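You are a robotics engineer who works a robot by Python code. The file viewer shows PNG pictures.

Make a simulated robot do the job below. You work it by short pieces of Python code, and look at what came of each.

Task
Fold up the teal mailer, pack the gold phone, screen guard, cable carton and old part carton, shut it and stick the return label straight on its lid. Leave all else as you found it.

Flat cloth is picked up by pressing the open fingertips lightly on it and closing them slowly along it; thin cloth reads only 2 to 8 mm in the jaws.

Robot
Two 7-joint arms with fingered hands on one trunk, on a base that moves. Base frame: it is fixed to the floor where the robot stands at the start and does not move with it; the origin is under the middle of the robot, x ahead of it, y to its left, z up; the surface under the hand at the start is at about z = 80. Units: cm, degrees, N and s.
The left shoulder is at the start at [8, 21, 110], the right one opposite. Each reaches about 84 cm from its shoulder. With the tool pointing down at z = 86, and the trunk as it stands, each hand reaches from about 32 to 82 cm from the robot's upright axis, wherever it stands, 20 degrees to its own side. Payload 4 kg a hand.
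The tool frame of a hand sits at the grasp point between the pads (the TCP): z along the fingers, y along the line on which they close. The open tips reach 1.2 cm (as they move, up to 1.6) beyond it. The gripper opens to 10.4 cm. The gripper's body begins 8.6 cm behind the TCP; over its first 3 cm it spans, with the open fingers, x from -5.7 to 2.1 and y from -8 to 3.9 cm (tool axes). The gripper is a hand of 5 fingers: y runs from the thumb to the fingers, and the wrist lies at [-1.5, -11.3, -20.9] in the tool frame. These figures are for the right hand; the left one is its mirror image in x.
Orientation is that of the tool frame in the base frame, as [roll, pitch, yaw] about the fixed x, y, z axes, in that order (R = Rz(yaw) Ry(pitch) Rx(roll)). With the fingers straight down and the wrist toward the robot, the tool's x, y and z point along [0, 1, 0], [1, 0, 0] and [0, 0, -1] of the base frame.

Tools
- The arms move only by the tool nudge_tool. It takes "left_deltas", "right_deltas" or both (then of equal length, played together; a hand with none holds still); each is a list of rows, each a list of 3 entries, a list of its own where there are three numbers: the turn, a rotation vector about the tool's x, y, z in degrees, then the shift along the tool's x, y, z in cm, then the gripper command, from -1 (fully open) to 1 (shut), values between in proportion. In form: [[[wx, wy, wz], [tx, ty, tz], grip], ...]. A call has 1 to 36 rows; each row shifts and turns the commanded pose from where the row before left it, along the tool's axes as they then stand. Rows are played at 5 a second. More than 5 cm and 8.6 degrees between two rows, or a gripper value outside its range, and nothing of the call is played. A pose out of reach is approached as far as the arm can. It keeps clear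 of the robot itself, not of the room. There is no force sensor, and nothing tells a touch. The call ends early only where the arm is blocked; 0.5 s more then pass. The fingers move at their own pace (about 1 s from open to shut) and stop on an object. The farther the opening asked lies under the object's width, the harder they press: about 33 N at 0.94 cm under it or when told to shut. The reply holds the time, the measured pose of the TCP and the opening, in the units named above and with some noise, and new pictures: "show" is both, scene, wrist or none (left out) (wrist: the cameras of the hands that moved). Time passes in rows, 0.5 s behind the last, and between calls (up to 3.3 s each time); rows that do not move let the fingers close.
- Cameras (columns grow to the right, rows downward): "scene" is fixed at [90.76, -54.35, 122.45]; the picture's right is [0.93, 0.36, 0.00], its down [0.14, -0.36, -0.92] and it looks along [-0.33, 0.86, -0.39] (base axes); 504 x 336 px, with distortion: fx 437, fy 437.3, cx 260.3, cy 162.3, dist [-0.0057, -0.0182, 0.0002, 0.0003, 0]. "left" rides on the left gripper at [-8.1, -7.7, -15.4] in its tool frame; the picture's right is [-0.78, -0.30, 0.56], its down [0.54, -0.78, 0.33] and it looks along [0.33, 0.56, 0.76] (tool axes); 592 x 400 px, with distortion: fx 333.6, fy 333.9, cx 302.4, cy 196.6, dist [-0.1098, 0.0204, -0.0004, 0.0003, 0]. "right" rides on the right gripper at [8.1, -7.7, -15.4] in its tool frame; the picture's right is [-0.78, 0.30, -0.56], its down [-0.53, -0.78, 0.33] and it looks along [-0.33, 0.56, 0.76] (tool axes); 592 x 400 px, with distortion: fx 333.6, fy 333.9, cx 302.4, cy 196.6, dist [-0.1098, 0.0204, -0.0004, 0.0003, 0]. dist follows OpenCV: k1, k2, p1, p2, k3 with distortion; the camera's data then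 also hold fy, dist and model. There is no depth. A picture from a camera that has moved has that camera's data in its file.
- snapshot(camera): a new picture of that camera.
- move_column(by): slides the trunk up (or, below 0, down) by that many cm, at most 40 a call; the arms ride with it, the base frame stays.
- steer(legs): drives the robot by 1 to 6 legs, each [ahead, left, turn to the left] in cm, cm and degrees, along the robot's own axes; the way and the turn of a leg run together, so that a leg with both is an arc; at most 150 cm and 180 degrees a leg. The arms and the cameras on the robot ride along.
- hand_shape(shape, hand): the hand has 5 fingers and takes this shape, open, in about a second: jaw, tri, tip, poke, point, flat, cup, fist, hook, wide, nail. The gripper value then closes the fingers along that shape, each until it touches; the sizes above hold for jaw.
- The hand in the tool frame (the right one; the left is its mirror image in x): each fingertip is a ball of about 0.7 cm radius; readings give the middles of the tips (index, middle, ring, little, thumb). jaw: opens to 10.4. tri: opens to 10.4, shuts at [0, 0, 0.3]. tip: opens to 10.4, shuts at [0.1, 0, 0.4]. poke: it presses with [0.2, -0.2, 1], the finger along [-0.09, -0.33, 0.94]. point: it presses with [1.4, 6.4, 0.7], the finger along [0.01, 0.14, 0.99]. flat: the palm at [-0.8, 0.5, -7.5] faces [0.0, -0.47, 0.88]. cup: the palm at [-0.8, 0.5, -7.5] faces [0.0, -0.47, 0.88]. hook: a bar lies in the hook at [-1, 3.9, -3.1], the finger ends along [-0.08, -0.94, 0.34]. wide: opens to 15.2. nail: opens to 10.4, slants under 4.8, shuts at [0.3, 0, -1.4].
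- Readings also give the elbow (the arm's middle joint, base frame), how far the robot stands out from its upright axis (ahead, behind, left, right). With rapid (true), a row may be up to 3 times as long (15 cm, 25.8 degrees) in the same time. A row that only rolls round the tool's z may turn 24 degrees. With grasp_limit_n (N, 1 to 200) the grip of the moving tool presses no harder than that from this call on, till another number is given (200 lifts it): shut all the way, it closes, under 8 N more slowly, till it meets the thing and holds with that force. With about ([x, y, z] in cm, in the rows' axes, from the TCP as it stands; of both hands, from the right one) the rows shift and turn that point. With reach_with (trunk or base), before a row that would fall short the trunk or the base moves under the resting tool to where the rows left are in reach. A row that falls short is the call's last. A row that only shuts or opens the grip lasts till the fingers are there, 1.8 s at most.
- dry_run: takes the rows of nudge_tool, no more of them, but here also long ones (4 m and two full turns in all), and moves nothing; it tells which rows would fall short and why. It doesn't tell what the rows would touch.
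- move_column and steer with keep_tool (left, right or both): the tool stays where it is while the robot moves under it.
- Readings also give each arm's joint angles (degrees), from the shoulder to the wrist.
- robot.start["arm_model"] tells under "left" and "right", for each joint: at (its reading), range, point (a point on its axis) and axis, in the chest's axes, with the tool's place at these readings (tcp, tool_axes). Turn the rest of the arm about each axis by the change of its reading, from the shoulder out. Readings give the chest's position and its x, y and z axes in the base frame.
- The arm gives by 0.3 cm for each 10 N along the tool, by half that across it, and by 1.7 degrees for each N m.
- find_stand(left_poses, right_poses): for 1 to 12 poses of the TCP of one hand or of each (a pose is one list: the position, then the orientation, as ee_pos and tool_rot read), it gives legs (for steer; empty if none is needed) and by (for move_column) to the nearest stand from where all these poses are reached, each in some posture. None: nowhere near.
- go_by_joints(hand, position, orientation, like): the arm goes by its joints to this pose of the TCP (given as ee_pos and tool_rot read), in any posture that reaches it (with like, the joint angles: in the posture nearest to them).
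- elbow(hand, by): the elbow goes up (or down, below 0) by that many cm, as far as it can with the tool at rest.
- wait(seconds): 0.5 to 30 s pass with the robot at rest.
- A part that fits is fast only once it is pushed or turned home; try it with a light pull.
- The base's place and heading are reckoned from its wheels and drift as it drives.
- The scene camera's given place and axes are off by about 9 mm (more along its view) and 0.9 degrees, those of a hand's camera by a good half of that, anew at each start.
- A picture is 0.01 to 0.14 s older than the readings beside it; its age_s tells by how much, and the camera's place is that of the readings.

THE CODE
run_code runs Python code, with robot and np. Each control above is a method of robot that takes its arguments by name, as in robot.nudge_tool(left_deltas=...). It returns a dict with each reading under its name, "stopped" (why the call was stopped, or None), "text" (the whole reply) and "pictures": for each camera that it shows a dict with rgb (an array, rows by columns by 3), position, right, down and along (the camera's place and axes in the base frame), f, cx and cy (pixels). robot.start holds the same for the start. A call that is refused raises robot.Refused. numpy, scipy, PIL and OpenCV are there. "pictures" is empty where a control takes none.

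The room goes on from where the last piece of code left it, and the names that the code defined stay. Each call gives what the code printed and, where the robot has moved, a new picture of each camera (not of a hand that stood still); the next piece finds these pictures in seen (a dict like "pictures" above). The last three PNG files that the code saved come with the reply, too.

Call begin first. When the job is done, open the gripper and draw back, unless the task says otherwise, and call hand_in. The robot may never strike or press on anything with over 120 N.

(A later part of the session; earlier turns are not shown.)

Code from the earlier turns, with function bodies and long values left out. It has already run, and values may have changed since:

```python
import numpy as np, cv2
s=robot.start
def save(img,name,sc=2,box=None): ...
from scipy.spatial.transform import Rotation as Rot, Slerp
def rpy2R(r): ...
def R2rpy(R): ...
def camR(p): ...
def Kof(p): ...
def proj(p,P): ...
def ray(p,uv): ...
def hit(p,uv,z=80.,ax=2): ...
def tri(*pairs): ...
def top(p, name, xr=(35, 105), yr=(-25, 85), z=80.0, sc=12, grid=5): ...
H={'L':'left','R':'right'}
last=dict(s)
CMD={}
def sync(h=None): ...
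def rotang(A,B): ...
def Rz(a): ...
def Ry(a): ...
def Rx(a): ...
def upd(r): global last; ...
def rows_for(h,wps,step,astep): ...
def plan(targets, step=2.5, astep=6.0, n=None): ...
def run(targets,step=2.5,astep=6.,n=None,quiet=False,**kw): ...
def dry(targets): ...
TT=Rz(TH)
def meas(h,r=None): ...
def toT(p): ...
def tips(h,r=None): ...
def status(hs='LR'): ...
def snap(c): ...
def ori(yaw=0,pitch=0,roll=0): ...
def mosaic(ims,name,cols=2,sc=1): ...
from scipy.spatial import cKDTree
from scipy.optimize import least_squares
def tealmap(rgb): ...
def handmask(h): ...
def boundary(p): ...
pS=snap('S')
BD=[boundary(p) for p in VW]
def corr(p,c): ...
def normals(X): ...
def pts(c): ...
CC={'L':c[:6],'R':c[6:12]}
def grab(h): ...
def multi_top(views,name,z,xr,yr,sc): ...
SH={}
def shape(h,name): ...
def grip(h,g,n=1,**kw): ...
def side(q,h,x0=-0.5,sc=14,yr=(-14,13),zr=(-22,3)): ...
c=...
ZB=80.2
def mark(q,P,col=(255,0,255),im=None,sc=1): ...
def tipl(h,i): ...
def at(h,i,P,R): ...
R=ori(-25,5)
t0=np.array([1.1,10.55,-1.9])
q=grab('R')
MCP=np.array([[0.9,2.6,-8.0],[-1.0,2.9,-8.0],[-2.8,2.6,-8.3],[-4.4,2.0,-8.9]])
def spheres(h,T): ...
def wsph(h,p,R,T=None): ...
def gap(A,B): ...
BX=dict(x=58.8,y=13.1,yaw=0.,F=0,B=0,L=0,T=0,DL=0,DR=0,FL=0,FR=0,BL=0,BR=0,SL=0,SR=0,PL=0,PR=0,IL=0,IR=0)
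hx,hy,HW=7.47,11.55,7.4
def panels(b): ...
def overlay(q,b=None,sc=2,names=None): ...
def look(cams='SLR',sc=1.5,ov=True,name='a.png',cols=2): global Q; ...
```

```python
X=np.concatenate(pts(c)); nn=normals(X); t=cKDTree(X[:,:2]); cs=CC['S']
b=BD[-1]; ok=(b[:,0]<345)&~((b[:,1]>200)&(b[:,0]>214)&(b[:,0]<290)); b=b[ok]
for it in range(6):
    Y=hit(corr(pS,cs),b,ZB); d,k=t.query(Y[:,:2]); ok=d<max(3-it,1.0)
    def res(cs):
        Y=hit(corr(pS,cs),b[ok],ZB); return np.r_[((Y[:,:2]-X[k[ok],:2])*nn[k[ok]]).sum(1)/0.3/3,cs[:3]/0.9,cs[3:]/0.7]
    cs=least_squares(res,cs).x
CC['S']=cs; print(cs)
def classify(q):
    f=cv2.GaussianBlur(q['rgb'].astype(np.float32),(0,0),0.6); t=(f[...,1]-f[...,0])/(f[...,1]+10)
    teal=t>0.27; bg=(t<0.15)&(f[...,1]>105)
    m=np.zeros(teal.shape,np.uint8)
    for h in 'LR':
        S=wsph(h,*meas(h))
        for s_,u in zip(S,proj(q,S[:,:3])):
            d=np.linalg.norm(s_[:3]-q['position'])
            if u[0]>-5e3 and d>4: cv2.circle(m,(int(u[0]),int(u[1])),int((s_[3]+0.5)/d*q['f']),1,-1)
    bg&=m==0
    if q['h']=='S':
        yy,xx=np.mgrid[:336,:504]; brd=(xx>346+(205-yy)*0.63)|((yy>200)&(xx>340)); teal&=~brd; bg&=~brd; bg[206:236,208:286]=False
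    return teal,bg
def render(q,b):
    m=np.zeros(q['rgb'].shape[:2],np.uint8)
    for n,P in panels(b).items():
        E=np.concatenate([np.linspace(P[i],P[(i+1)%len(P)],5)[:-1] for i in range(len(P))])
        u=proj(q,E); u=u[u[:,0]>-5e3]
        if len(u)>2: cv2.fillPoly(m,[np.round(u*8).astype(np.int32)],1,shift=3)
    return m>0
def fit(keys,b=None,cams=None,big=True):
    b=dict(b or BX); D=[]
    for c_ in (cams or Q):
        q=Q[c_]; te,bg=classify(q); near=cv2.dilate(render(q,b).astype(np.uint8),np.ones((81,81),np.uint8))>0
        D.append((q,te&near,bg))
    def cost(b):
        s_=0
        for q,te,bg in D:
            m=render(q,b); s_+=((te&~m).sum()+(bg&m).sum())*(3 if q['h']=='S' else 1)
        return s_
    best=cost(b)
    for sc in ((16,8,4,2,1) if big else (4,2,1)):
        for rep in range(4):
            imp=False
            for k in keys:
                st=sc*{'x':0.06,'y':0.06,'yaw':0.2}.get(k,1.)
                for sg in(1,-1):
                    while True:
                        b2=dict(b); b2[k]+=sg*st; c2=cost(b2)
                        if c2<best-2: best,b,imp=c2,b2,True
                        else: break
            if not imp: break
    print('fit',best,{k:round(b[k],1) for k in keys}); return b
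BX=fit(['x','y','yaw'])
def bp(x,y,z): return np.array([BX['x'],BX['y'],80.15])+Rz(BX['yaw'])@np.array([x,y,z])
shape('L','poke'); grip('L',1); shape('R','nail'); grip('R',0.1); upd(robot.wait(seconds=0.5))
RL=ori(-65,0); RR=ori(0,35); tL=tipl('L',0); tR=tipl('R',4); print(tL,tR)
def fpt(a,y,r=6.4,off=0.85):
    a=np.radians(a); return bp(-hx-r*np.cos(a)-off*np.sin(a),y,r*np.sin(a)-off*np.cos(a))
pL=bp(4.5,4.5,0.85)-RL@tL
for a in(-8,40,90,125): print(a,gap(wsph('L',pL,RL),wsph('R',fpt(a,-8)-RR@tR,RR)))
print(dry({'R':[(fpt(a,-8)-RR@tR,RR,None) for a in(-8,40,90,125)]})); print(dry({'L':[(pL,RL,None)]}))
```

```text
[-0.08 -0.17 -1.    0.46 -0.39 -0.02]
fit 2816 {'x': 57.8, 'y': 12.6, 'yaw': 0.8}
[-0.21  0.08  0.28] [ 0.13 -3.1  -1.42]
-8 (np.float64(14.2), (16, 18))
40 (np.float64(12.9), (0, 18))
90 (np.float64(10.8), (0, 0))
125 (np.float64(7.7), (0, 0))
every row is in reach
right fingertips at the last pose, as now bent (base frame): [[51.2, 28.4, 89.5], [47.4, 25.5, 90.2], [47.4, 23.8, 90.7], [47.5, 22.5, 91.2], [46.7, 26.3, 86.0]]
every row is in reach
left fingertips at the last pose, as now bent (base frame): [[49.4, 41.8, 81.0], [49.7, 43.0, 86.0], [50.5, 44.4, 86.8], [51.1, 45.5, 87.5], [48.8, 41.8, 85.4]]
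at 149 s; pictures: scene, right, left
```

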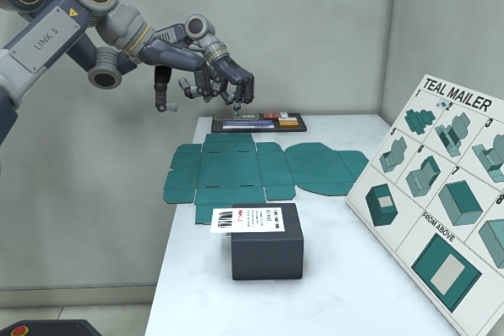

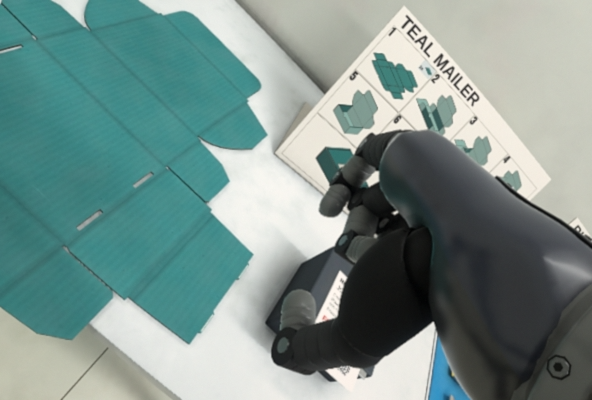

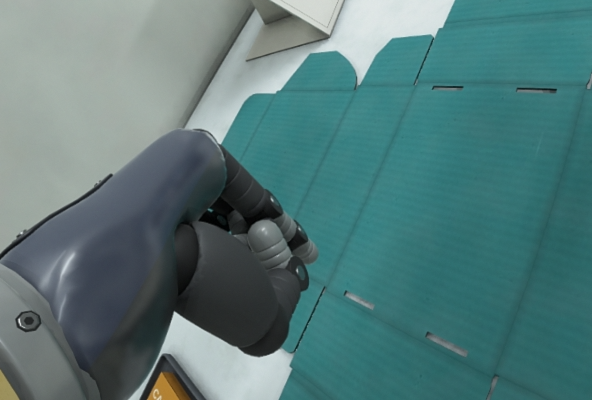

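```python
def mv(h,p=None,R=None,g=None,**kw): return run({h:[(p,R,g)]},**kw)
def path(h,ps,R=None,**kw): return run({h:[(p,R,None) for p in ps]},**kw)
Z=np.array([0,0,1.]);Xa=np.array([1.,0,0]);Ya=np.array([0,1.,0])
p0=fpt(-6,-8)-RR@tR
run({'L':[(pL+4*Z,RL,None)],'R':[(p0-3*Xa+10*Z,RR,None)]},step=4,astep=8)
mv('L',pL-0.35*Z,step=0.8)
path('R',[p0-3*Xa,p0],step=1.5); print(tips('R')[[0,4]])
path('R',[fpt(a,-8)-RR@tR for a in range(0,61,6)],step=1.5)
BX['F']=60; look(sc=1)
```

```text
L pos [62.46 17.76 85.31] err [0.02 0.41 0.03] aerr 0.3 open 0.0 j [32, 55, -53, 54, 72, -72, -60] elb [ 28.  35. 104.]
R pos [44.42  4.31 89.34] err [-0.14  0.01  0.09] aerr 0.2 open 4.68 j [18, 23, -98, 101, -49, -86, 81] elb [ 19. -27.  95.]
L pos [62.43 17.75 81.25] err [-0.    0.4   0.32] aerr 0.5 open 0.0 j [30, 52, -52, 49, 72, -68, -66] elb [ 27.  34. 103.]
R pos [47.42  4.27 79.25] err [-0.14 -0.03 -0.  ] aerr 0.2 open 4.68 j [17, 23, -99, 81, -52, -75, 98] elb [ 19. -26.  95.]
[[49.09  4.37 82.11]
 [44.07  4.4  78.63]]
R pos [49.73  4.32 86.02] err [-0.17 -0.01  0.14] aerr 0.2 open 4.64 j [15, 27, -92, 90, -45, -77, 87] elb [ 21. -26.  96.]
at 158 s; pictures: scene, right, left, a.png
```

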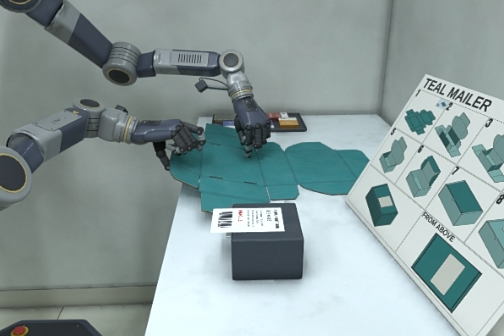

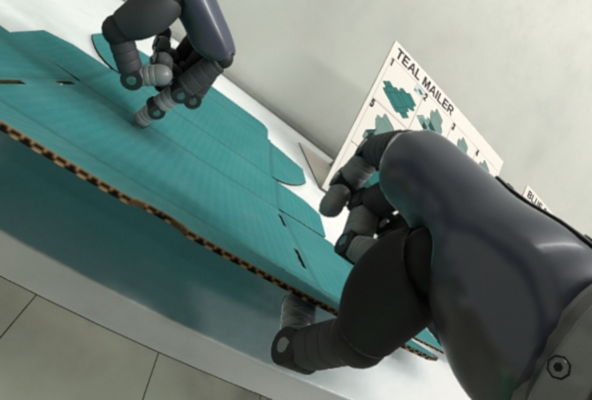

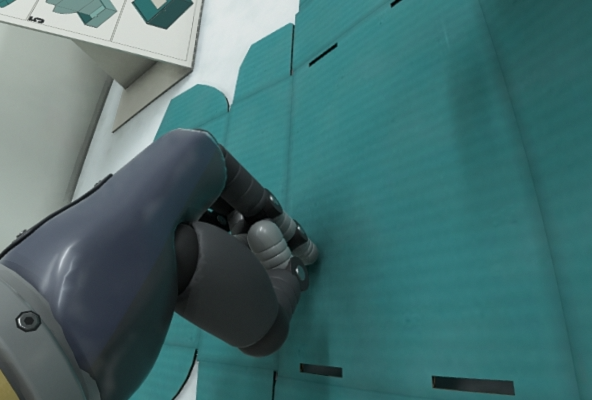

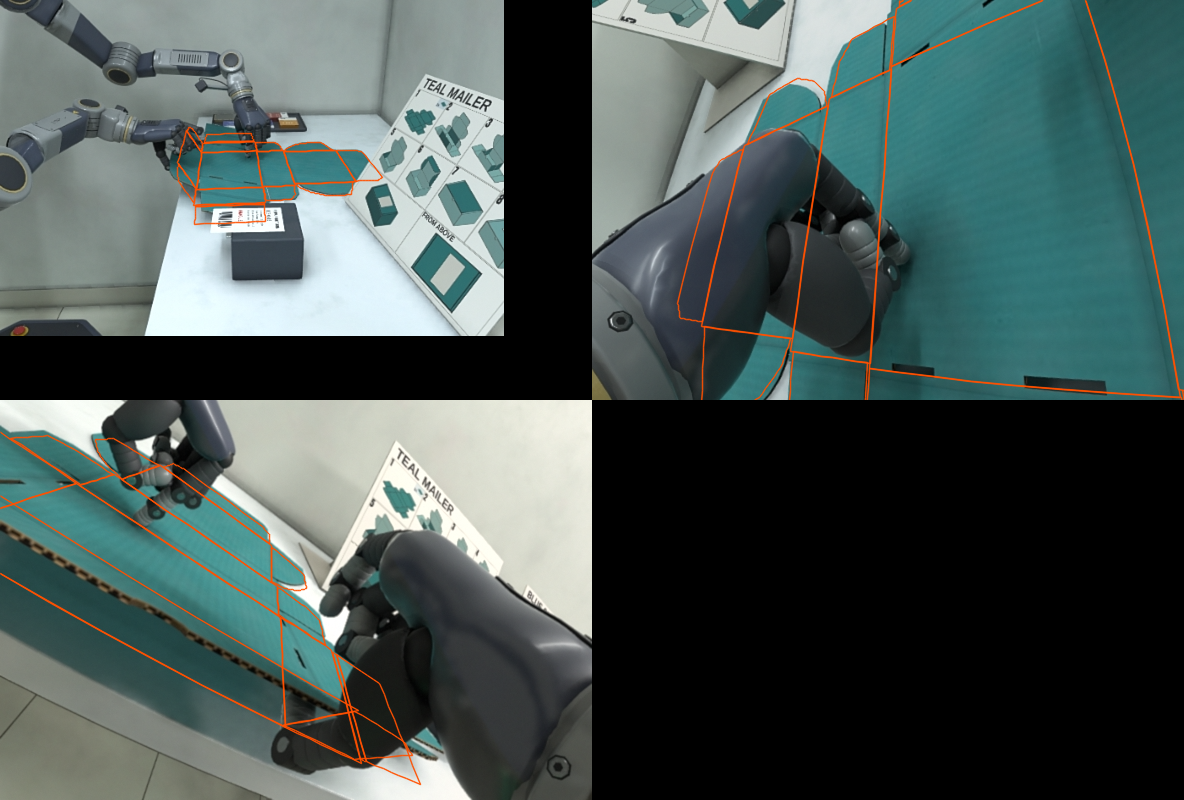

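```python
status('L'); print(tips('L')[0],tipl('L',0))
path('R',[fpt(a,-8)-RR@tR for a in range(54,-1,-6)],step=1.5)
status('L'); print(tips('L')[0],tipl('L',0))
Q={c_:grab(c_) for c_ in 'SLR'}; BX['F']=15; BX=fit(['x','y','yaw','F']); look('SR',sc=1.3)
```

```text
L pos [62.71 17.78 82.12] err [0.27 0.43 1.19] aerr 1.0 open 0.0 j [30, 53, -52, 49, 73, -68, -65] elb [ 27.  34. 103.]
[62.58 17.67 81.84] [-0.16  0.04  0.28]
R pos [47.35  4.35 80.01] err [-0.09  0.05  0.1 ] aerr 0.2 open 4.66 j [18, 23, -99, 83, -52, -75, 96] elb [ 19. -26.  95.]
L pos [62.68 17.64 81.47] err [0.24 0.29 0.54] aerr 0.6 open 0.0 j [30, 52, -52, 49, 72, -68, -66] elb [ 27.  34. 102.]
[62.55 17.53 81.19] [-0.16  0.04  0.28]
fit 7343 {'x': 55.9, 'y': 12.4, 'yaw': 4.0, 'F': 15}
at 160 s; pictures: scene, right, left, a.png
```

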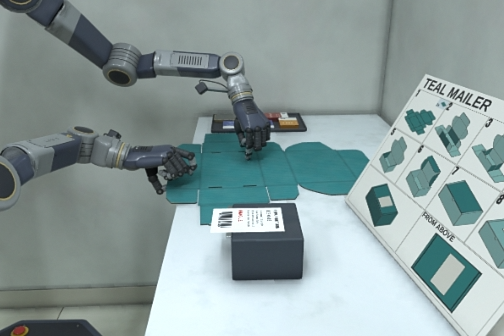

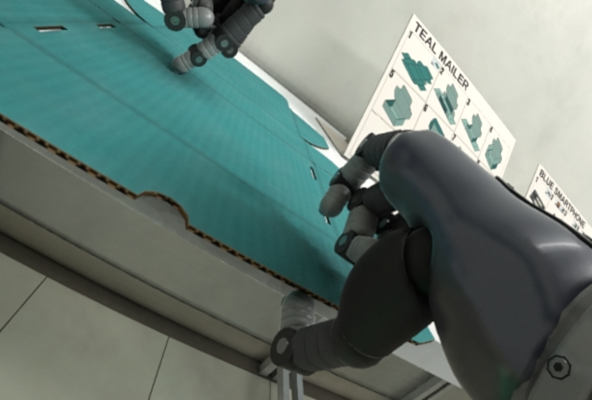

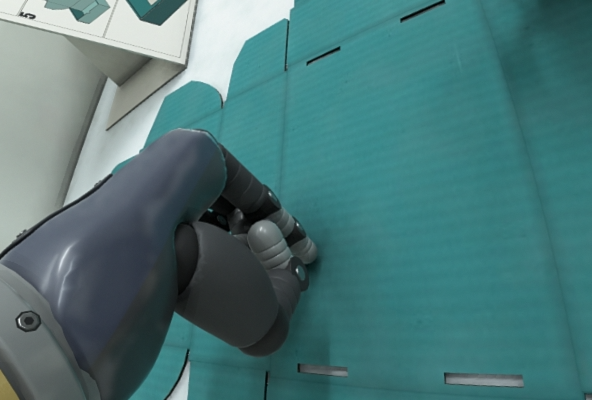

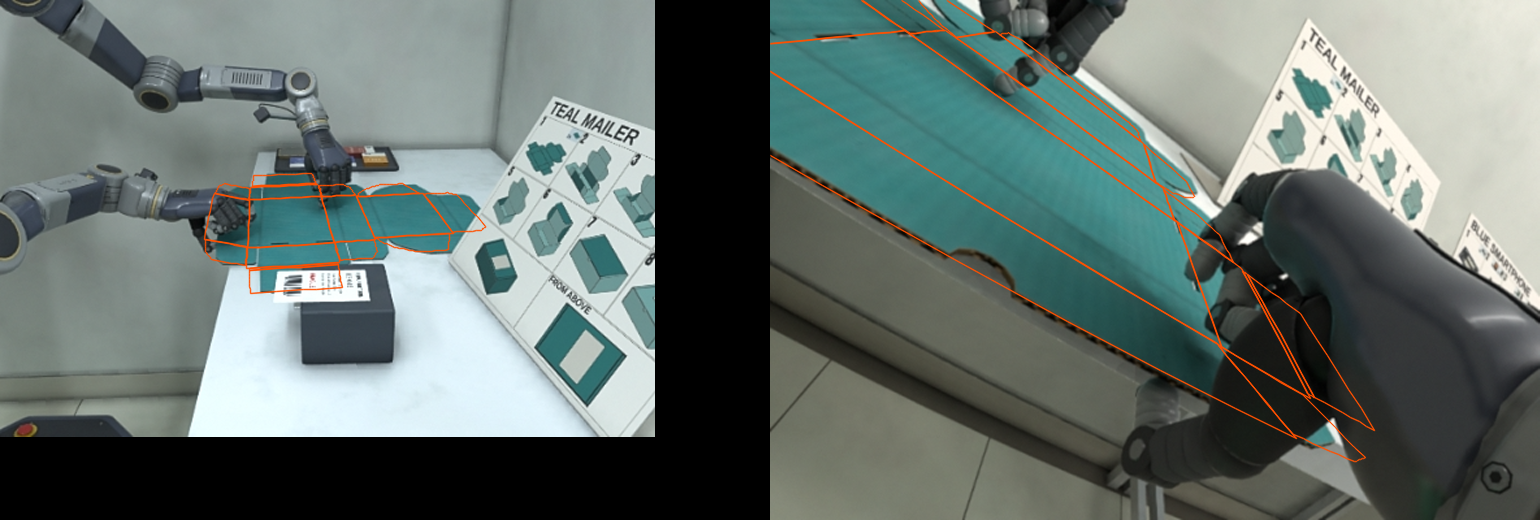

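```python
q1=Q['R']
path('R',[CMD['R'][0]-3*Xa,CMD['R'][0]-3*Xa+8*Z],step=2)
Q={c_:grab(c_) for c_ in 'SLR'}
BX.update(x=58.2,y=12.6,yaw=0.8,F=8); BX=fit(['x','y','yaw'],cams='SL',big=False); BX=fit(['F'],cams='SR'); look('SLR',sc=1.1)
print(hit(Q['L'],[(323,371),(484,380),(325,55),(421,11)],80.2))
```

```text
R pos [44.35  4.28 87.89] err [-0.09 -0.02 -0.02] aerr 0.4 open 4.66 j [19, 23, -100, 100, -50, -85, 83] elb [ 18. -27.  95.]
fit 1446 {'x': 58.1, 'y': 12.5, 'yaw': 2.4}
fit 851 {'F': 3.0}
[[61.04 23.93 80.2 ]
 [53.43 23.62 80.2 ]
 [61.75  2.52 80.2 ]
 [54.36  2.17 80.2 ]]
at 162 s; pictures: scene, right, left, a.png
```

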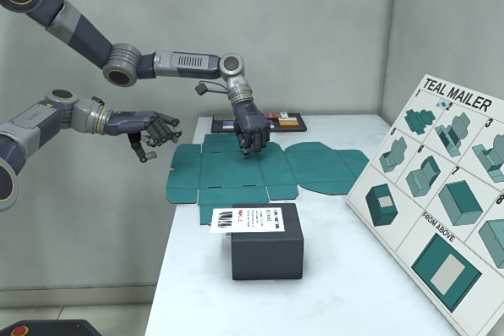

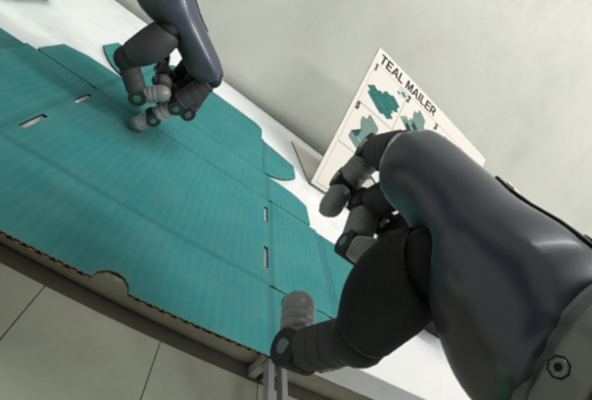

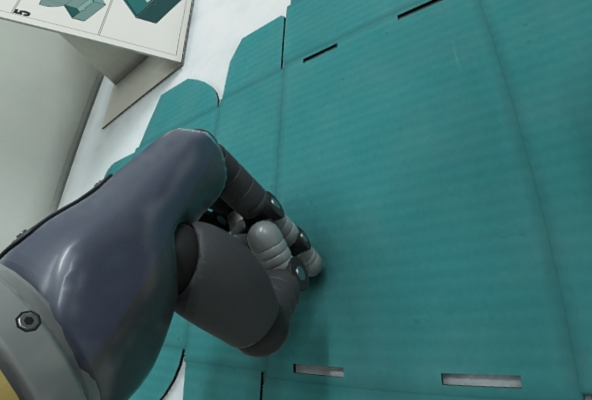

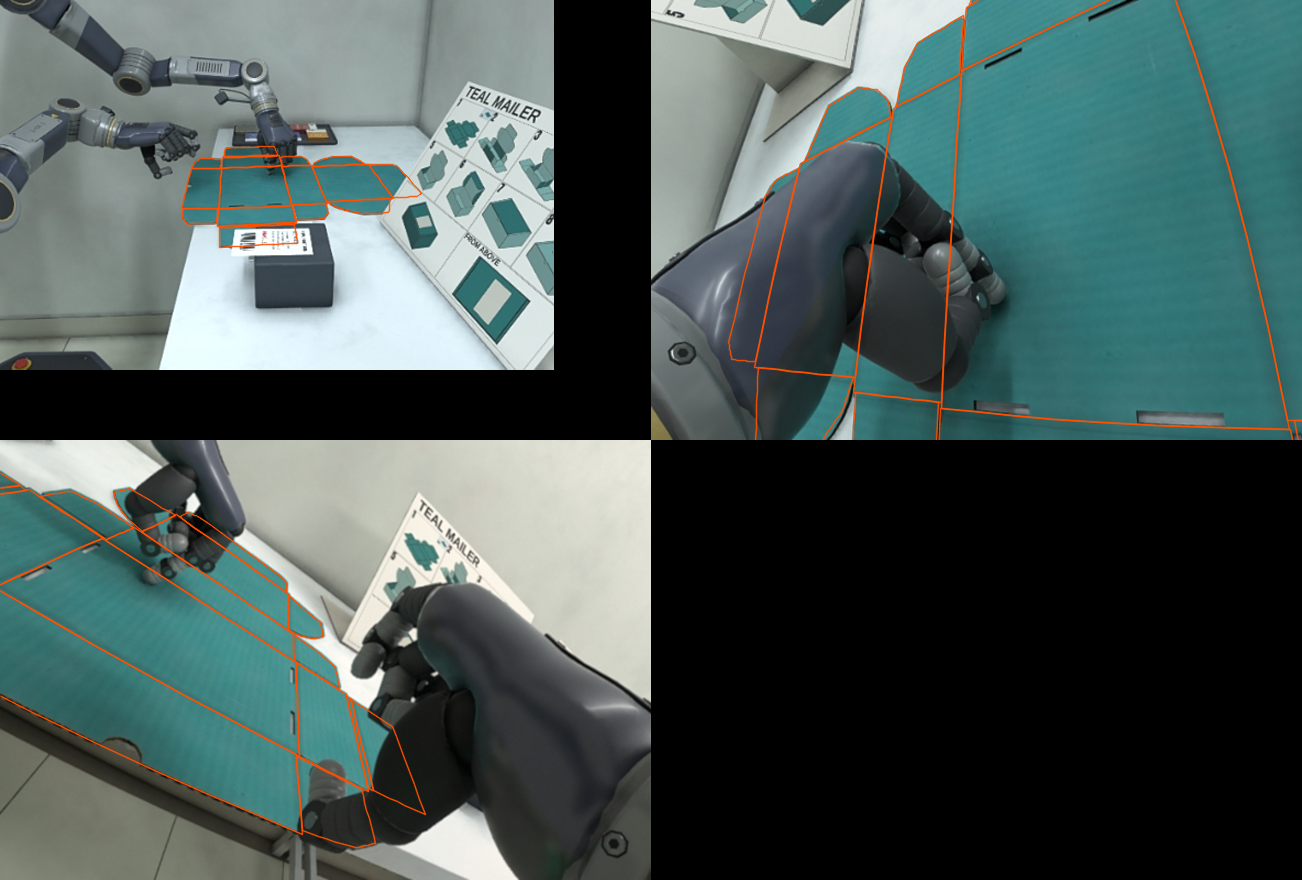

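```python
mv('L',CMD['L'][0]+4*Z,quiet=True); shape('L','jaw'); grip('L',0.2); upd(robot.wait(seconds=0.5)); print(last['left_fingertips'])
BX.update(x=57.9,y=12.7,yaw=2.0)
RL=ori(-72,0); pL=bp(-1.2,5.5,1.25)
p0=fpt(-6,-8)-RR@tR
mv('L',pL+3*Z,RL,quiet=True); mv('L',pL-0.6*Z,step=0.8); print(tips('L')[:,2])
path('R',[p0-3*Xa,p0],step=2,quiet=True)
path('R',[fpt(a,-8)-RR@tR for a in range(0,71,5)],step=1.5); status('L')
q70=grab('S')
path('R',[fpt(a,-8)-RR@tR for a in range(75,111,5)],step=1.5); status('L')
BX['F']=110; look('SR',sc=1.3); save(q70['rgb'],'b.png',3,(130,100,330,240))
```

```text
[[-0.58, 2.69, 0.42], [1.07, 2.78, 0.29], [2.68, 2.9, 0.03], [4.26, 3.14, -1.3], [0.02, -2.9, 0.3]]
L pos [56.54 18.56 81.48] err [0.03 0.4  0.68] aerr 0.5 open 4.3 j [40, 46, -58, 63, 72, -74, -68] elb [ 23.  35. 100.]
[81.17 81.21 81.48 82.82 81.13]
R pos [50.92  4.3  86.65] err [-0.16  0.09  0.16] aerr 0.2 open 4.61 j [14, 28, -90, 90, -44, -76, 85] elb [ 21. -27.  96.]
L pos [56.47 18.56 81.48] err [-0.04  0.41  0.68] aerr 0.7 open 4.27 j [41, 46, -58, 64, 71, -74, -67] elb [ 23.  36. 100.]
R pos [55.27  4.36 87.45] err [-0.19  0.    0.38] aerr 0.1 open 4.6 j [10, 34, -84, 86, -38, -73, 85] elb [ 24. -26.  97.]
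L pos [56.53 18.8  81.53] err [0.02 0.65 0.73] aerr 0.7 open 3.94 j [40, 46, -58, 64, 71, -74, -67] elb [ 23.  36. 100.]
at 177 s; pictures: scene, right, left, a.png, b.png
```

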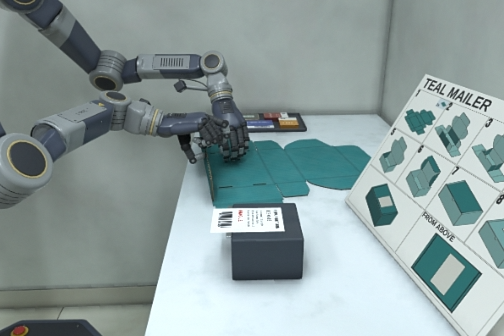

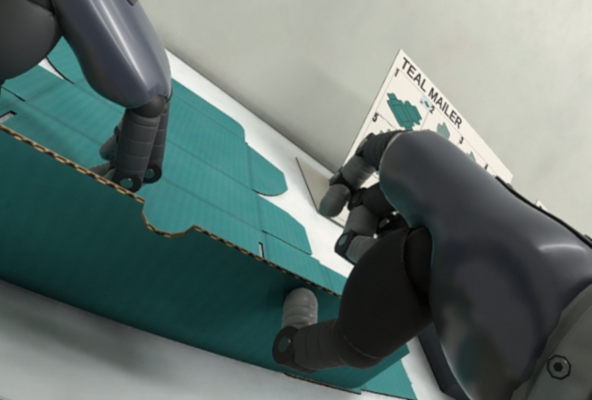

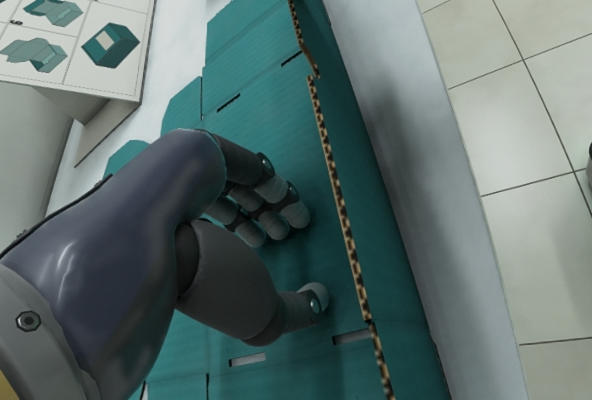

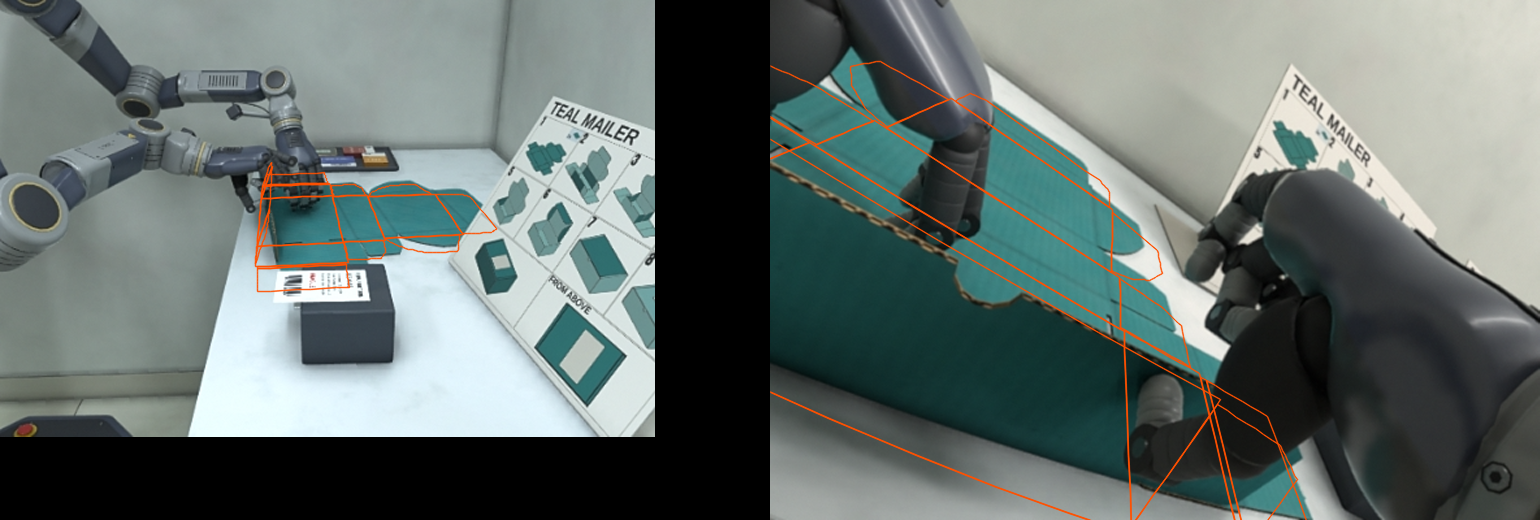

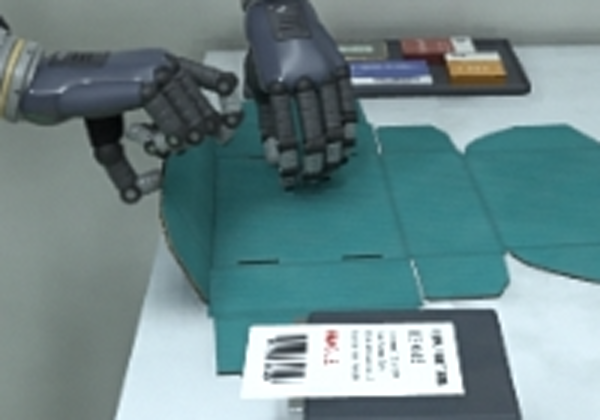

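```python
Q={c_:grab(c_) for c_ in 'SLR'}
BX.update(x=59,y=13,yaw=10,F=90); BX=fit(['x','y','yaw','F']); Bp=dict(BX)
cur=CMD['R'][0]
path('R',[fpt(a,-8)-RR@tR for a in range(80,19,-10)],step=1.5)
Q={c_:grab(c_) for c_ in 'SLR'}; BX['F']=55; BX=fit(['F','x','y','yaw']); look('SR',sc=1.3)
```

```text
fit 1985 {'x': 59.4, 'y': 12.4, 'yaw': 8.4, 'F': 90}
R pos [50.02  2.3  82.34] err [-0.24 -0.04  0.18] aerr 0.1 open 4.68 j [23, 24, -98, 87, -50, -71, 91] elb [ 19. -28.  95.]
fit 4063 {'F': 14.0, 'x': 60.3, 'y': 12.6, 'yaw': 8.0}
at 179 s; pictures: scene, right, a.png
```

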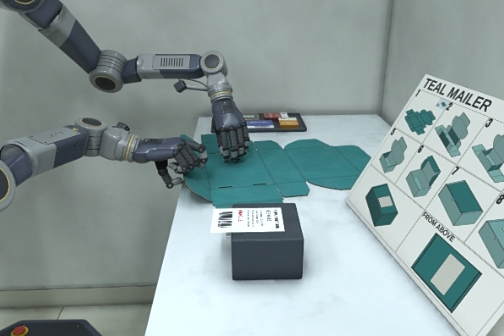

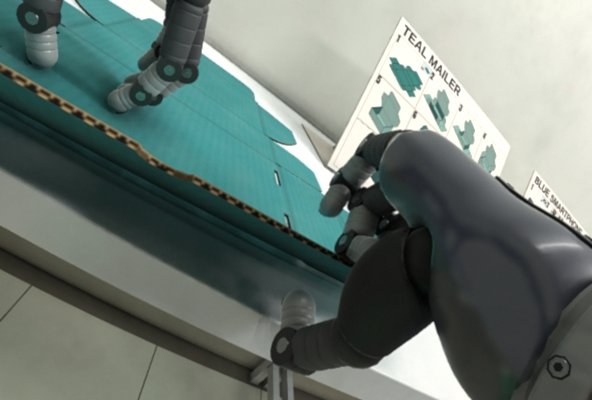

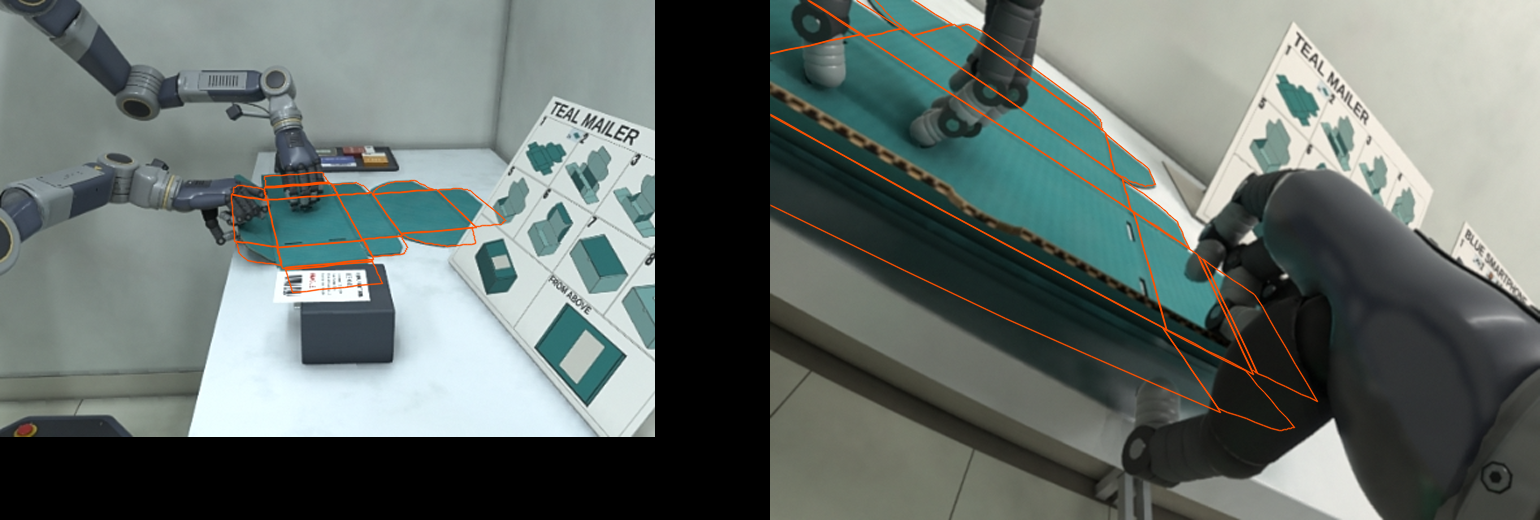

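```python
def classify(q):
    f=cv2.GaussianBlur(q['rgb'].astype(np.float32),(0,0),0.6); t=(f[...,1]-f[...,0])/(f[...,1]+8)
    teal=t>0.40; bg=(t<0.2)&(f[...,1]>60)
    m=np.zeros(teal.shape,np.uint8)
    for h in 'LR':
        S=wsph(h,*meas(h))
        for s_,u in zip(S,proj(q,S[:,:3])):
            d=np.linalg.norm(s_[:3]-q['position'])
            if u[0]>-5e3 and d>4: cv2.circle(m,(int(u[0]),int(u[1])),int((s_[3]+0.5)/d*q['f']),1,-1)
    bg&=m==0
    if q['h']=='S':
        teal=t>0.3
        yy,xx=np.mgrid[:336,:504]; brd=(xx>346+(205-yy)*0.63)|((yy>200)&(xx>340)); teal&=~brd; bg&=~brd; bg[202:282,208:306]=False; bg&=f[...,1]>110
    else: bg&=~handmask(q['h'])
    return teal,bg
path('R',[CMD['R'][0]+np.array([-4,0,2]),CMD['R'][0]+np.array([-6,-2,12])],step=1.5)
Q={c_:grab(c_) for c_ in 'SLR'}; BX.update(Bp); BX['F']=45; BX=fit(['F','x','y','yaw']); look('SLR',sc=1)
```

```text
R pos [44.22  0.32 94.13] err [-0.03 -0.02 -0.03] aerr 0.1 open 4.68 j [31, 24, -104, 114, -47, -87, 72] elb [ 18. -29.  95.]
fit 4423 {'F': 45, 'x': 59.4, 'y': 13.1, 'yaw': 7.6}
at 182 s; pictures: scene, right, a.png
```

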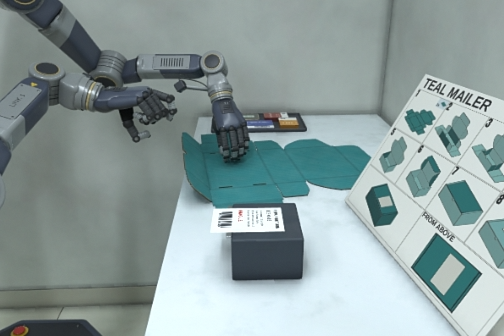

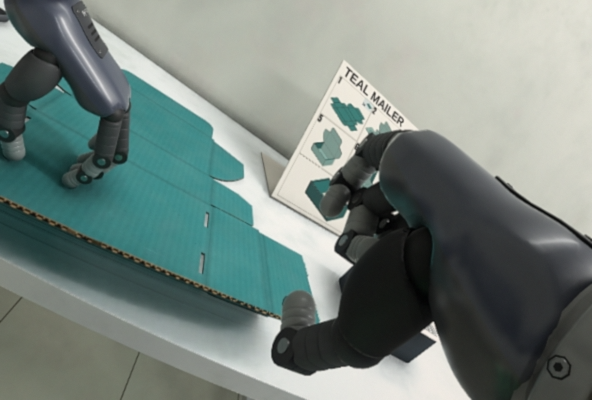

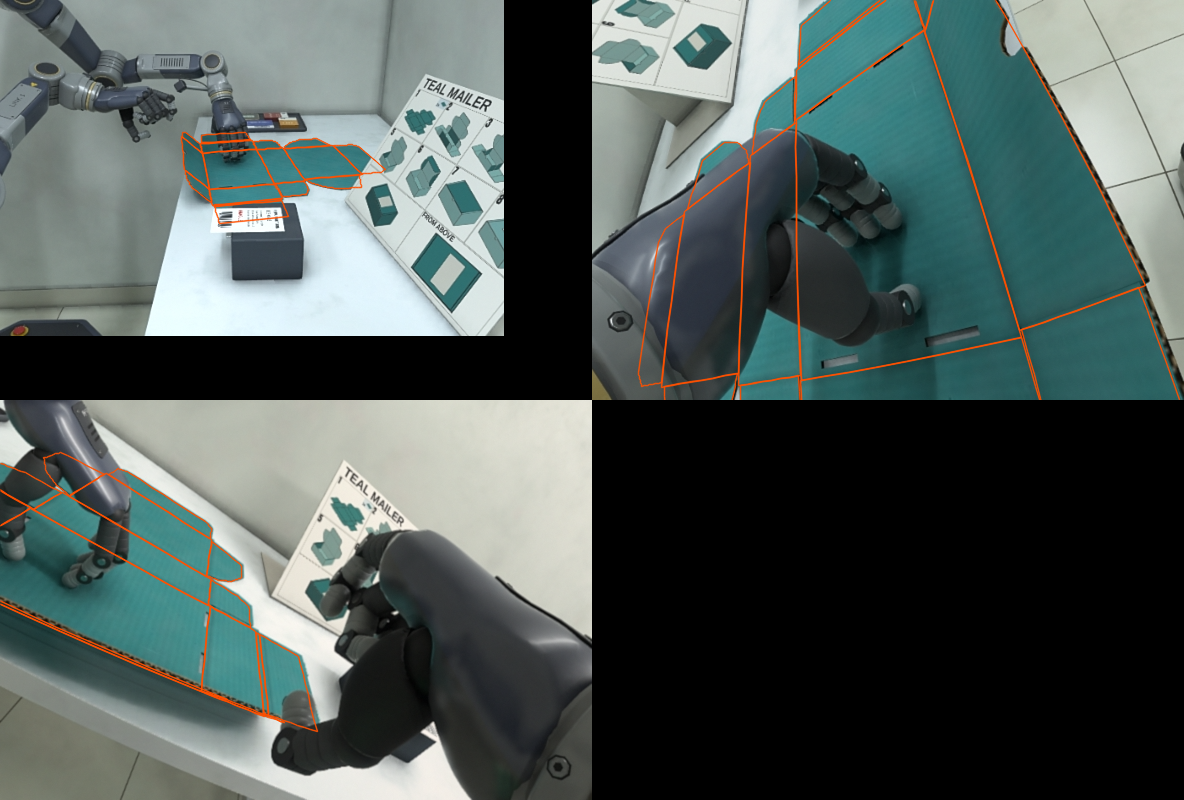

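```python
def basepose(p,R): return [*(TT@np.array(p,float)).tolist(),*R2rpy(TT@R).tolist()]
def stand(L=None,R=None):
    kw={}
    if L: kw['left_poses']=[basepose(*a) for a in L]
    if R: kw['right_poses']=[basepose(*a) for a in R]
    return robot.find_stand(**kw)['text'].replace('\n',' ')
AM=s['arm_model']
def fk(h,q):
    m=AM[H[h]]; Rm=np.eye(3);t=np.zeros(3);pts_=[]
    for a0,a,pt,ax in zip(m['at'],q,m['point'],m['axis']):
        pt=np.array(pt);ax=np.array(ax);ax=ax/np.linalg.norm(ax); pts_.append(Rm@pt+t)
        Ri=Rot.from_rotvec(ax*np.radians(a-a0)).as_matrix(); t=Rm@(pt-Ri@pt)+t; Rm=Rm@Ri
    return Rm@np.array(m['tcp'])+t,Rm@np.array(m['tool_axes']).T,np.array(pts_)
def chest():
    return TT.T@np.array(last['chest position']),TT.T@np.array(last['chest axes']).T
for h in 'LR':
    cp,cR=chest(); p,R_,_=fk(h,last[H[h]+'_joint angles']); print(cp+cR@p-meas(h)[0],rotang(cR@R_,meas(h)[1]))
def ik(h,p,R,off=(0,0,0),q0=None,yaw=0):
    cp,cR=chest(); cp=cp+np.array(off); cR=Rz(yaw)@cR
    pl=cR.T@(np.array(p)-cp); Rl=cR.T@R; rg=np.array(AM[H[h]]['range']); lo=rg[:,0]+2;hi=rg[:,1]-2; lo[3]=12
    q0=np.clip(np.array(q0 if q0 is not None else last[H[h]+'_joint angles'],float),lo+1,hi-1)
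    def res(q):
        a,b,_=fk(h,q); return np.r_[a-pl,np.degrees(Rot.from_matrix(b.T@Rl).as_rotvec())*0.3,(q-q0)*0.002]
    o=least_squares(res,q0,bounds=(lo,hi)); P=fk(h,o.x)[2]@cR.T+cp
    return round(float(np.linalg.norm(o.fun[:6])),2),np.round(o.x).astype(int).tolist(),np.round(P[3]).tolist(),np.round(P[5]).tolist()
tP=np.array(SH['point'][1][0][0])
for off in[(0,0,0),(0,0,-10),(8,0,-5),(12,0,-5)]:
    print(off)
    for P,o in[([71,2,84.5],ori(90,35)),([66,2,86],ori(95,25)),([61,2,85.5],ori(90,10))]:
        print('  R',ik('R',np.array(P)-o@tP,o,off,q0=[10,60,-60,60,60,-60,0]))
    for P,o in[([46,15,84],ori(0,40)),([44.5,15,82],ori(0,60)),([52,4,81.3],ori(-15,0))]:
        print('  L',ik('L',P,o,off,q0=[50,30,-70,100,0,-80,50]))
```

```text
[-0.85 -0.84  0.62] 0.8631168399534735
[-0.97 -0.81  0.33] 0.8978714735270764
(0, 0, 0)
  R (7.57, [3, 59, -25, 12, 94, -62, -111], [33.0, -24.0, 105.0], [62.0, -22.0, 96.0])
  R (4.47, [3, 63, -31, 12, 90, -72, -107], [35.0, -24.0, 107.0], [64.0, -22.0, 100.0])
  R (0.01, [4, 63, -42, 21, 85, -76, -91], [35.0, -25.0, 107.0], [64.0, -19.0, 103.0])
  L (0.0, [15, -27, -16, 106, -27, -3, 20], [-6.0, 17.0, 96.0], [24.0, 16.0, 93.0])
  L (3.23, [62, 35, -145, 81, -79, -87, 128], [17.0, 37.0, 99.0], [23.0, 13.0, 82.0])
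  L (0.0, [33, 34, -77, 90, 13, -65, 35], [22.0, 31.0, 97.0], [41.0, 8.0, 102.0])
(0, 0, -10)
  R (5.28, [4, 67, -25, 12, 95, -71, -103], [36.0, -25.0, 98.0], [65.0, -23.0, 94.0])
  R (2.69, [3, 72, -31, 12, 90, -81, -99], [37.0, -25.0, 101.0], [67.0, -22.0, 98.0])
  R (0.0, [9, 68, -44, 36, 85, -83, -76], [35.0, -28.0, 99.0], [64.0, -19.0, 103.0])
  L (0.0, [17, -26, -21, 124, -10, -22, 1], [-5.0, 16.0, 86.0], [24.0, 16.0, 93.0])
  L (0.0, [25, -35, -19, 108, -28, 24, 17], [-8.0, 13.0, 89.0], [21.0, 16.0, 83.0])
  L (0.0, [28, 44, -68, 100, 22, -81, 35], [26.0, 31.0, 90.0], [41.0, 8.0, 102.0])
(8, 0, -5)
  R (1.88, [5, 61, -26, 12, 96, -79, -108], [42.0, -25.0, 100.0], [71.0, -24.0, 93.0])
  R (0.0, [8, 60, -36, 26, 92, -85, -97], [41.0, -27.0, 100.0], [71.0, -23.0, 97.0])
  R (0.0, [22, 53, -54, 63, 83, -78, -67], [38.0, -32.0, 97.0], [64.0, -19.0, 103.0])
  L (0.0, [11, -46, -12, 122, -29, 1, 21], [-6.0, 16.0, 98.0], [24.0, 16.0, 93.0])
  L (0.01, [-54, -42, 2, 102, -117, -63, 131], [4.0, 38.0, 97.0], [21.0, 16.0, 83.0])
  L (0.0, [44, 28, -86, 111, 8, -80, 36], [26.0, 31.0, 91.0], [41.0, 8.0, 102.0])
(12, 0, -5)
  R (0.01, [7, 58, -28, 16, 97, -83, -107], [45.0, -26.0, 99.0], [74.0, -24.0, 91.0])
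  R (0.0, [16, 51, -41, 45, 92, -83, -88], [42.0, -30.0, 97.0], [71.0, -23.0, 97.0])
  R (0.0, [29, 48, -59, 75, 81, -78, -62], [39.0, -34.0, 96.0], [64.0, -19.0, 103.0])
  L (0.0, [13, -57, -11, 124, -28, 10, 18], [-5.0, 15.0, 102.0], [24.0, 16.0, 93.0])
  L (0.0, [-57, -46, -4, 102, -116, -72, 130], [9.0, 39.0, 98.0], [21.0, 16.0, 83.0])
  L (0.0, [53, 29, -101, 118, 4, -81, 42], [28.0, 33.0, 91.0], [41.0, 8.0, 102.0])
at 182 s; pictures: none, as the robot has not moved
```

```python
mv('L',CMD['L'][0]+3*Z,quiet=True); run({'L':[([60,28,98],ori(-40,5),None)]},step=4,astep=8,quiet=True)
shape('R','jaw'); grip('R',0.2)
Q={c_:grab(c_) for c_ in 'SLR'}; BX=fit(['x','y','yaw','F'],big=False)
def wallpt(n,a,r,y,off=0.):
    sg=-1 if n=='F' else 1; a=np.radians(a)
    return bp(sg*(hx+r*np.cos(a)+off*np.sin(a)),y,r*np.sin(a)-off*np.cos(a))
Rg=ori(BX['yaw'],42); pg=wallpt('F',BX['F'],5.2,-4)
print(pg,dry({'R':[(pg-6*Rg[:,2],Rg,None),(pg,Rg,None)]}).split('\n')[0])
run({'R':[(pg-6*Rg[:,2],Rg,None),(pg,Rg,None)]},step=2)
look('LR',sc=1)
```

```text
fit 3263 {'x': 59.4, 'y': 12.9, 'yaw': 7.6, 'F': 47.0}
[48.97  7.46 83.95] every row is in reach
R pos [48.87  7.51 83.91] err [-0.1   0.05 -0.04] aerr 0.1 open 4.08 j [16, 24, -97, 84, -58, -69, 95] elb [ 20. -26.  95.]
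at 191 s; pictures: scene, right, left, a.png
```

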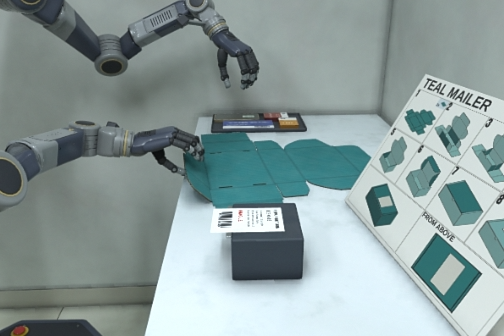

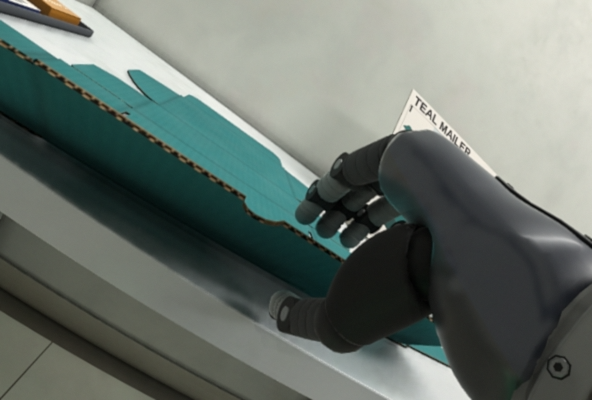

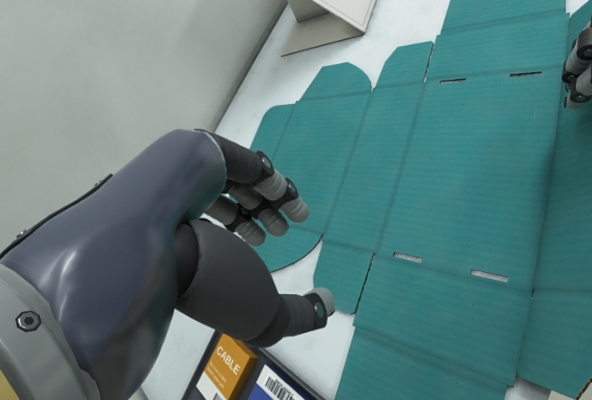

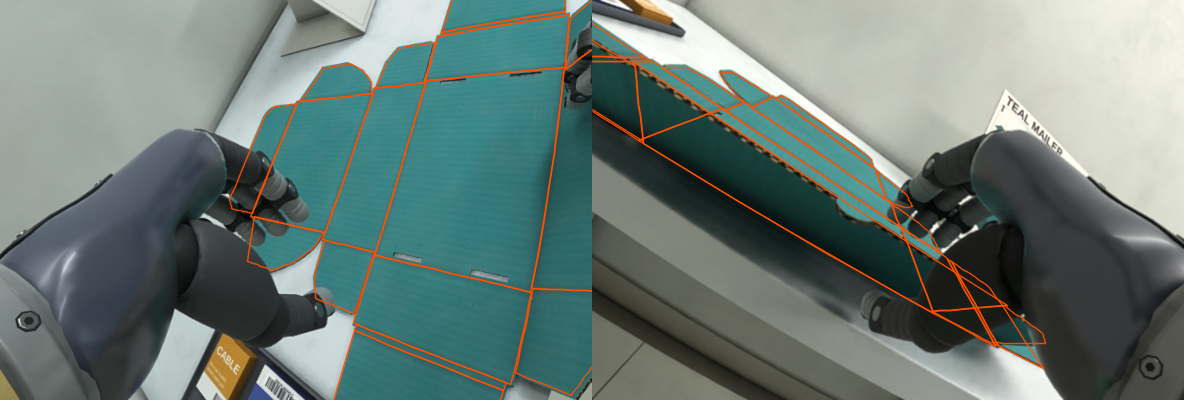

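```python
grip('R',1,grasp_limit_n=20); upd(robot.wait(seconds=0.5)); print(last['right_opening'],last['right_fingertips'])
def rigid(h,x,y,yaw,b=None):
    b=b or BX; D=Rz(yaw-b['yaw']); p,R=CMD[h]
    return np.array([x,y,0])+D@(p-np.array([b['x'],b['y'],0])),D@R
p,R=rigid('R',56.8,12.0,0); mv('R',p,R,step=0.4,astep=1)
BX.update(x=56.8,y=12,yaw=0); Q={c_:grab(c_) for c_ in 'SLR'}; BX=fit(['x','y','yaw','F'],big=False); look('SL',sc=1)
```

```text
0.02 [[0.3, 0.38, 0.42], [-1.07, 0.36, 0.33], [-2.66, 0.43, -0.04], [-4.33, 0.2, -1.17], [0.07, -0.83, 0.22]]
R pos [45.81  7.97 83.91] err [ 0.03 -0.03 -0.04] aerr 0.2 open 0.02 j [2, 22, -89, 82, -59, -83, 97] elb [ 19. -23.  94.]
fit 3180 {'x': 56.8, 'y': 11.5, 'yaw': -2.4, 'F': 44.0}
at 195 s; pictures: scene, right, a.png
```

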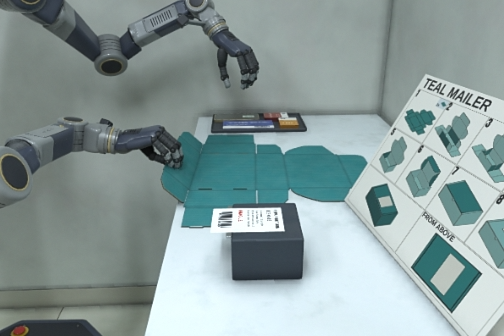

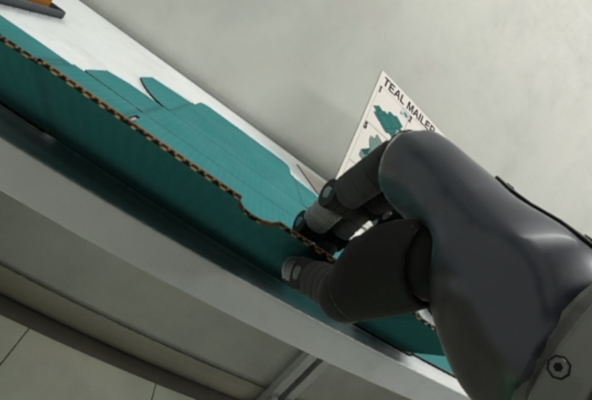

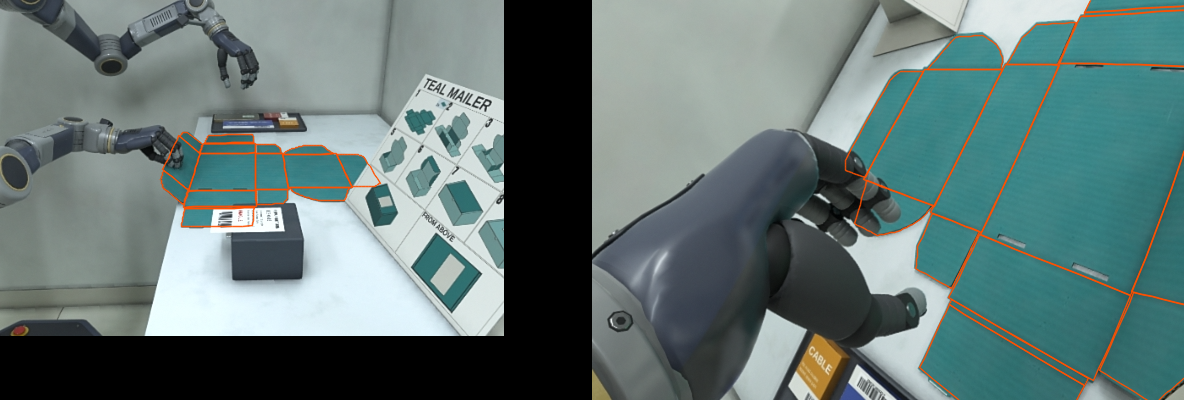

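```python
p,R=rigid('R',56.6,11.5,1.5); mv('R',p,R,step=0.4,astep=1,quiet=True); BX.update(x=56.6,y=11.5,yaw=1.5)
def chest():
    return TT.T@np.array(last['chest position'])+np.array([0.9,0.8,-0.45]),TT.T@np.array(last['chest axes']).T
shape('L','point'); grip('L',1); tL=tipl('L',0); print(tL)
def about(h,P,axis,ang):
    D=Rot.from_rotvec(np.radians(ang)*np.array(axis,float)).as_matrix(); p,R=CMD[h]; return P+D@(p-P),D@R
pS_,RS_=about('R',bp(-hx,0,0),Rz(BX['yaw'])@Ya,-28); print(pS_,R2rpy(RS_))
for off in[(0,0,0),(0,0,-10),(5,0,-10)]:
    print(off)
    for P,o in[([77,25,85],ori(-55,30)),([77,25,85],ori(-45,25)),([64,21,95],ori(-55,20))]:
        print('  L',ik('L',np.array(P)-o@tL,o,off))
    print('  R',ik('R',pS_,RS_,off)); print('  R',ik('R',bp(-3,1,1.2),ori(70,0),off,q0=[10,60,-60,60,60,-60,0]))
```

```text
[-1.35  6.27 -0.03]
[44.46  7.2  81.92] [110.02   1.13  93.62]
(0, 0, 0)
  L (4.6, [28, 60, -28, 12, 97, -59, -106], [32.0, 33.0, 105.0], [59.0, 43.0, 97.0])
  L (1.75, [27, 60, -27, 12, 93, -56, -98], [32.0, 33.0, 105.0], [59.0, 43.0, 97.0])
  L (0.0, [47, 49, -42, 62, 83, -76, -67], [24.0, 38.0, 101.0], [53.0, 42.0, 109.0])
  R (0.0, [-7, 23, -99, 56, -79, -96, 123], [22.0, -22.0, 94.0], [21.0, 4.0, 78.0])
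  R (0.0, [0, 53, -68, 57, 62, -52, -24], [33.0, -23.0, 103.0], [51.0, 1.0, 102.0])
(0, 0, -10)
  L (2.38, [29, 68, -27, 12, 95, -69, -97], [34.0, 35.0, 99.0], [61.0, 45.0, 95.0])
  L (0.01, [30, 67, -29, 18, 89, -65, -85], [33.0, 35.0, 98.0], [61.0, 45.0, 96.0])
  L (0.0, [47, 59, -39, 67, 85, -82, -55], [26.0, 40.0, 95.0], [53.0, 42.0, 109.0])
  R (0.0, [10, 25, -107, 81, -83, -91, 104], [22.0, -25.0, 84.0], [21.0, 4.0, 78.0])
  R (0.0, [2, 62, -65, 67, 63, -63, -16], [36.0, -24.0, 96.0], [51.0, 1.0, 102.0])
(5, 0, -10)
  L (0.01, [32, 66, -26, 15, 93, -77, -96], [37.0, 36.0, 98.0], [65.0, 48.0, 94.0])
  L (0.0, [40, 55, -34, 43, 86, -67, -73], [33.0, 37.0, 93.0], [61.0, 45.0, 96.0])
  L (0.0, [55, 53, -41, 80, 85, -85, -50], [27.0, 40.0, 93.0], [53.0, 42.0, 109.0])
  R (0.0, [10, 22, -113, 83, -85, -98, 101], [26.0, -25.0, 84.0], [21.0, 4.0, 78.0])
  R (0.0, [6, 59, -69, 79, 58, -65, -7], [40.0, -26.0, 95.0], [51.0, 1.0, 102.0])
at 199 s; pictures: scene, right, left
```

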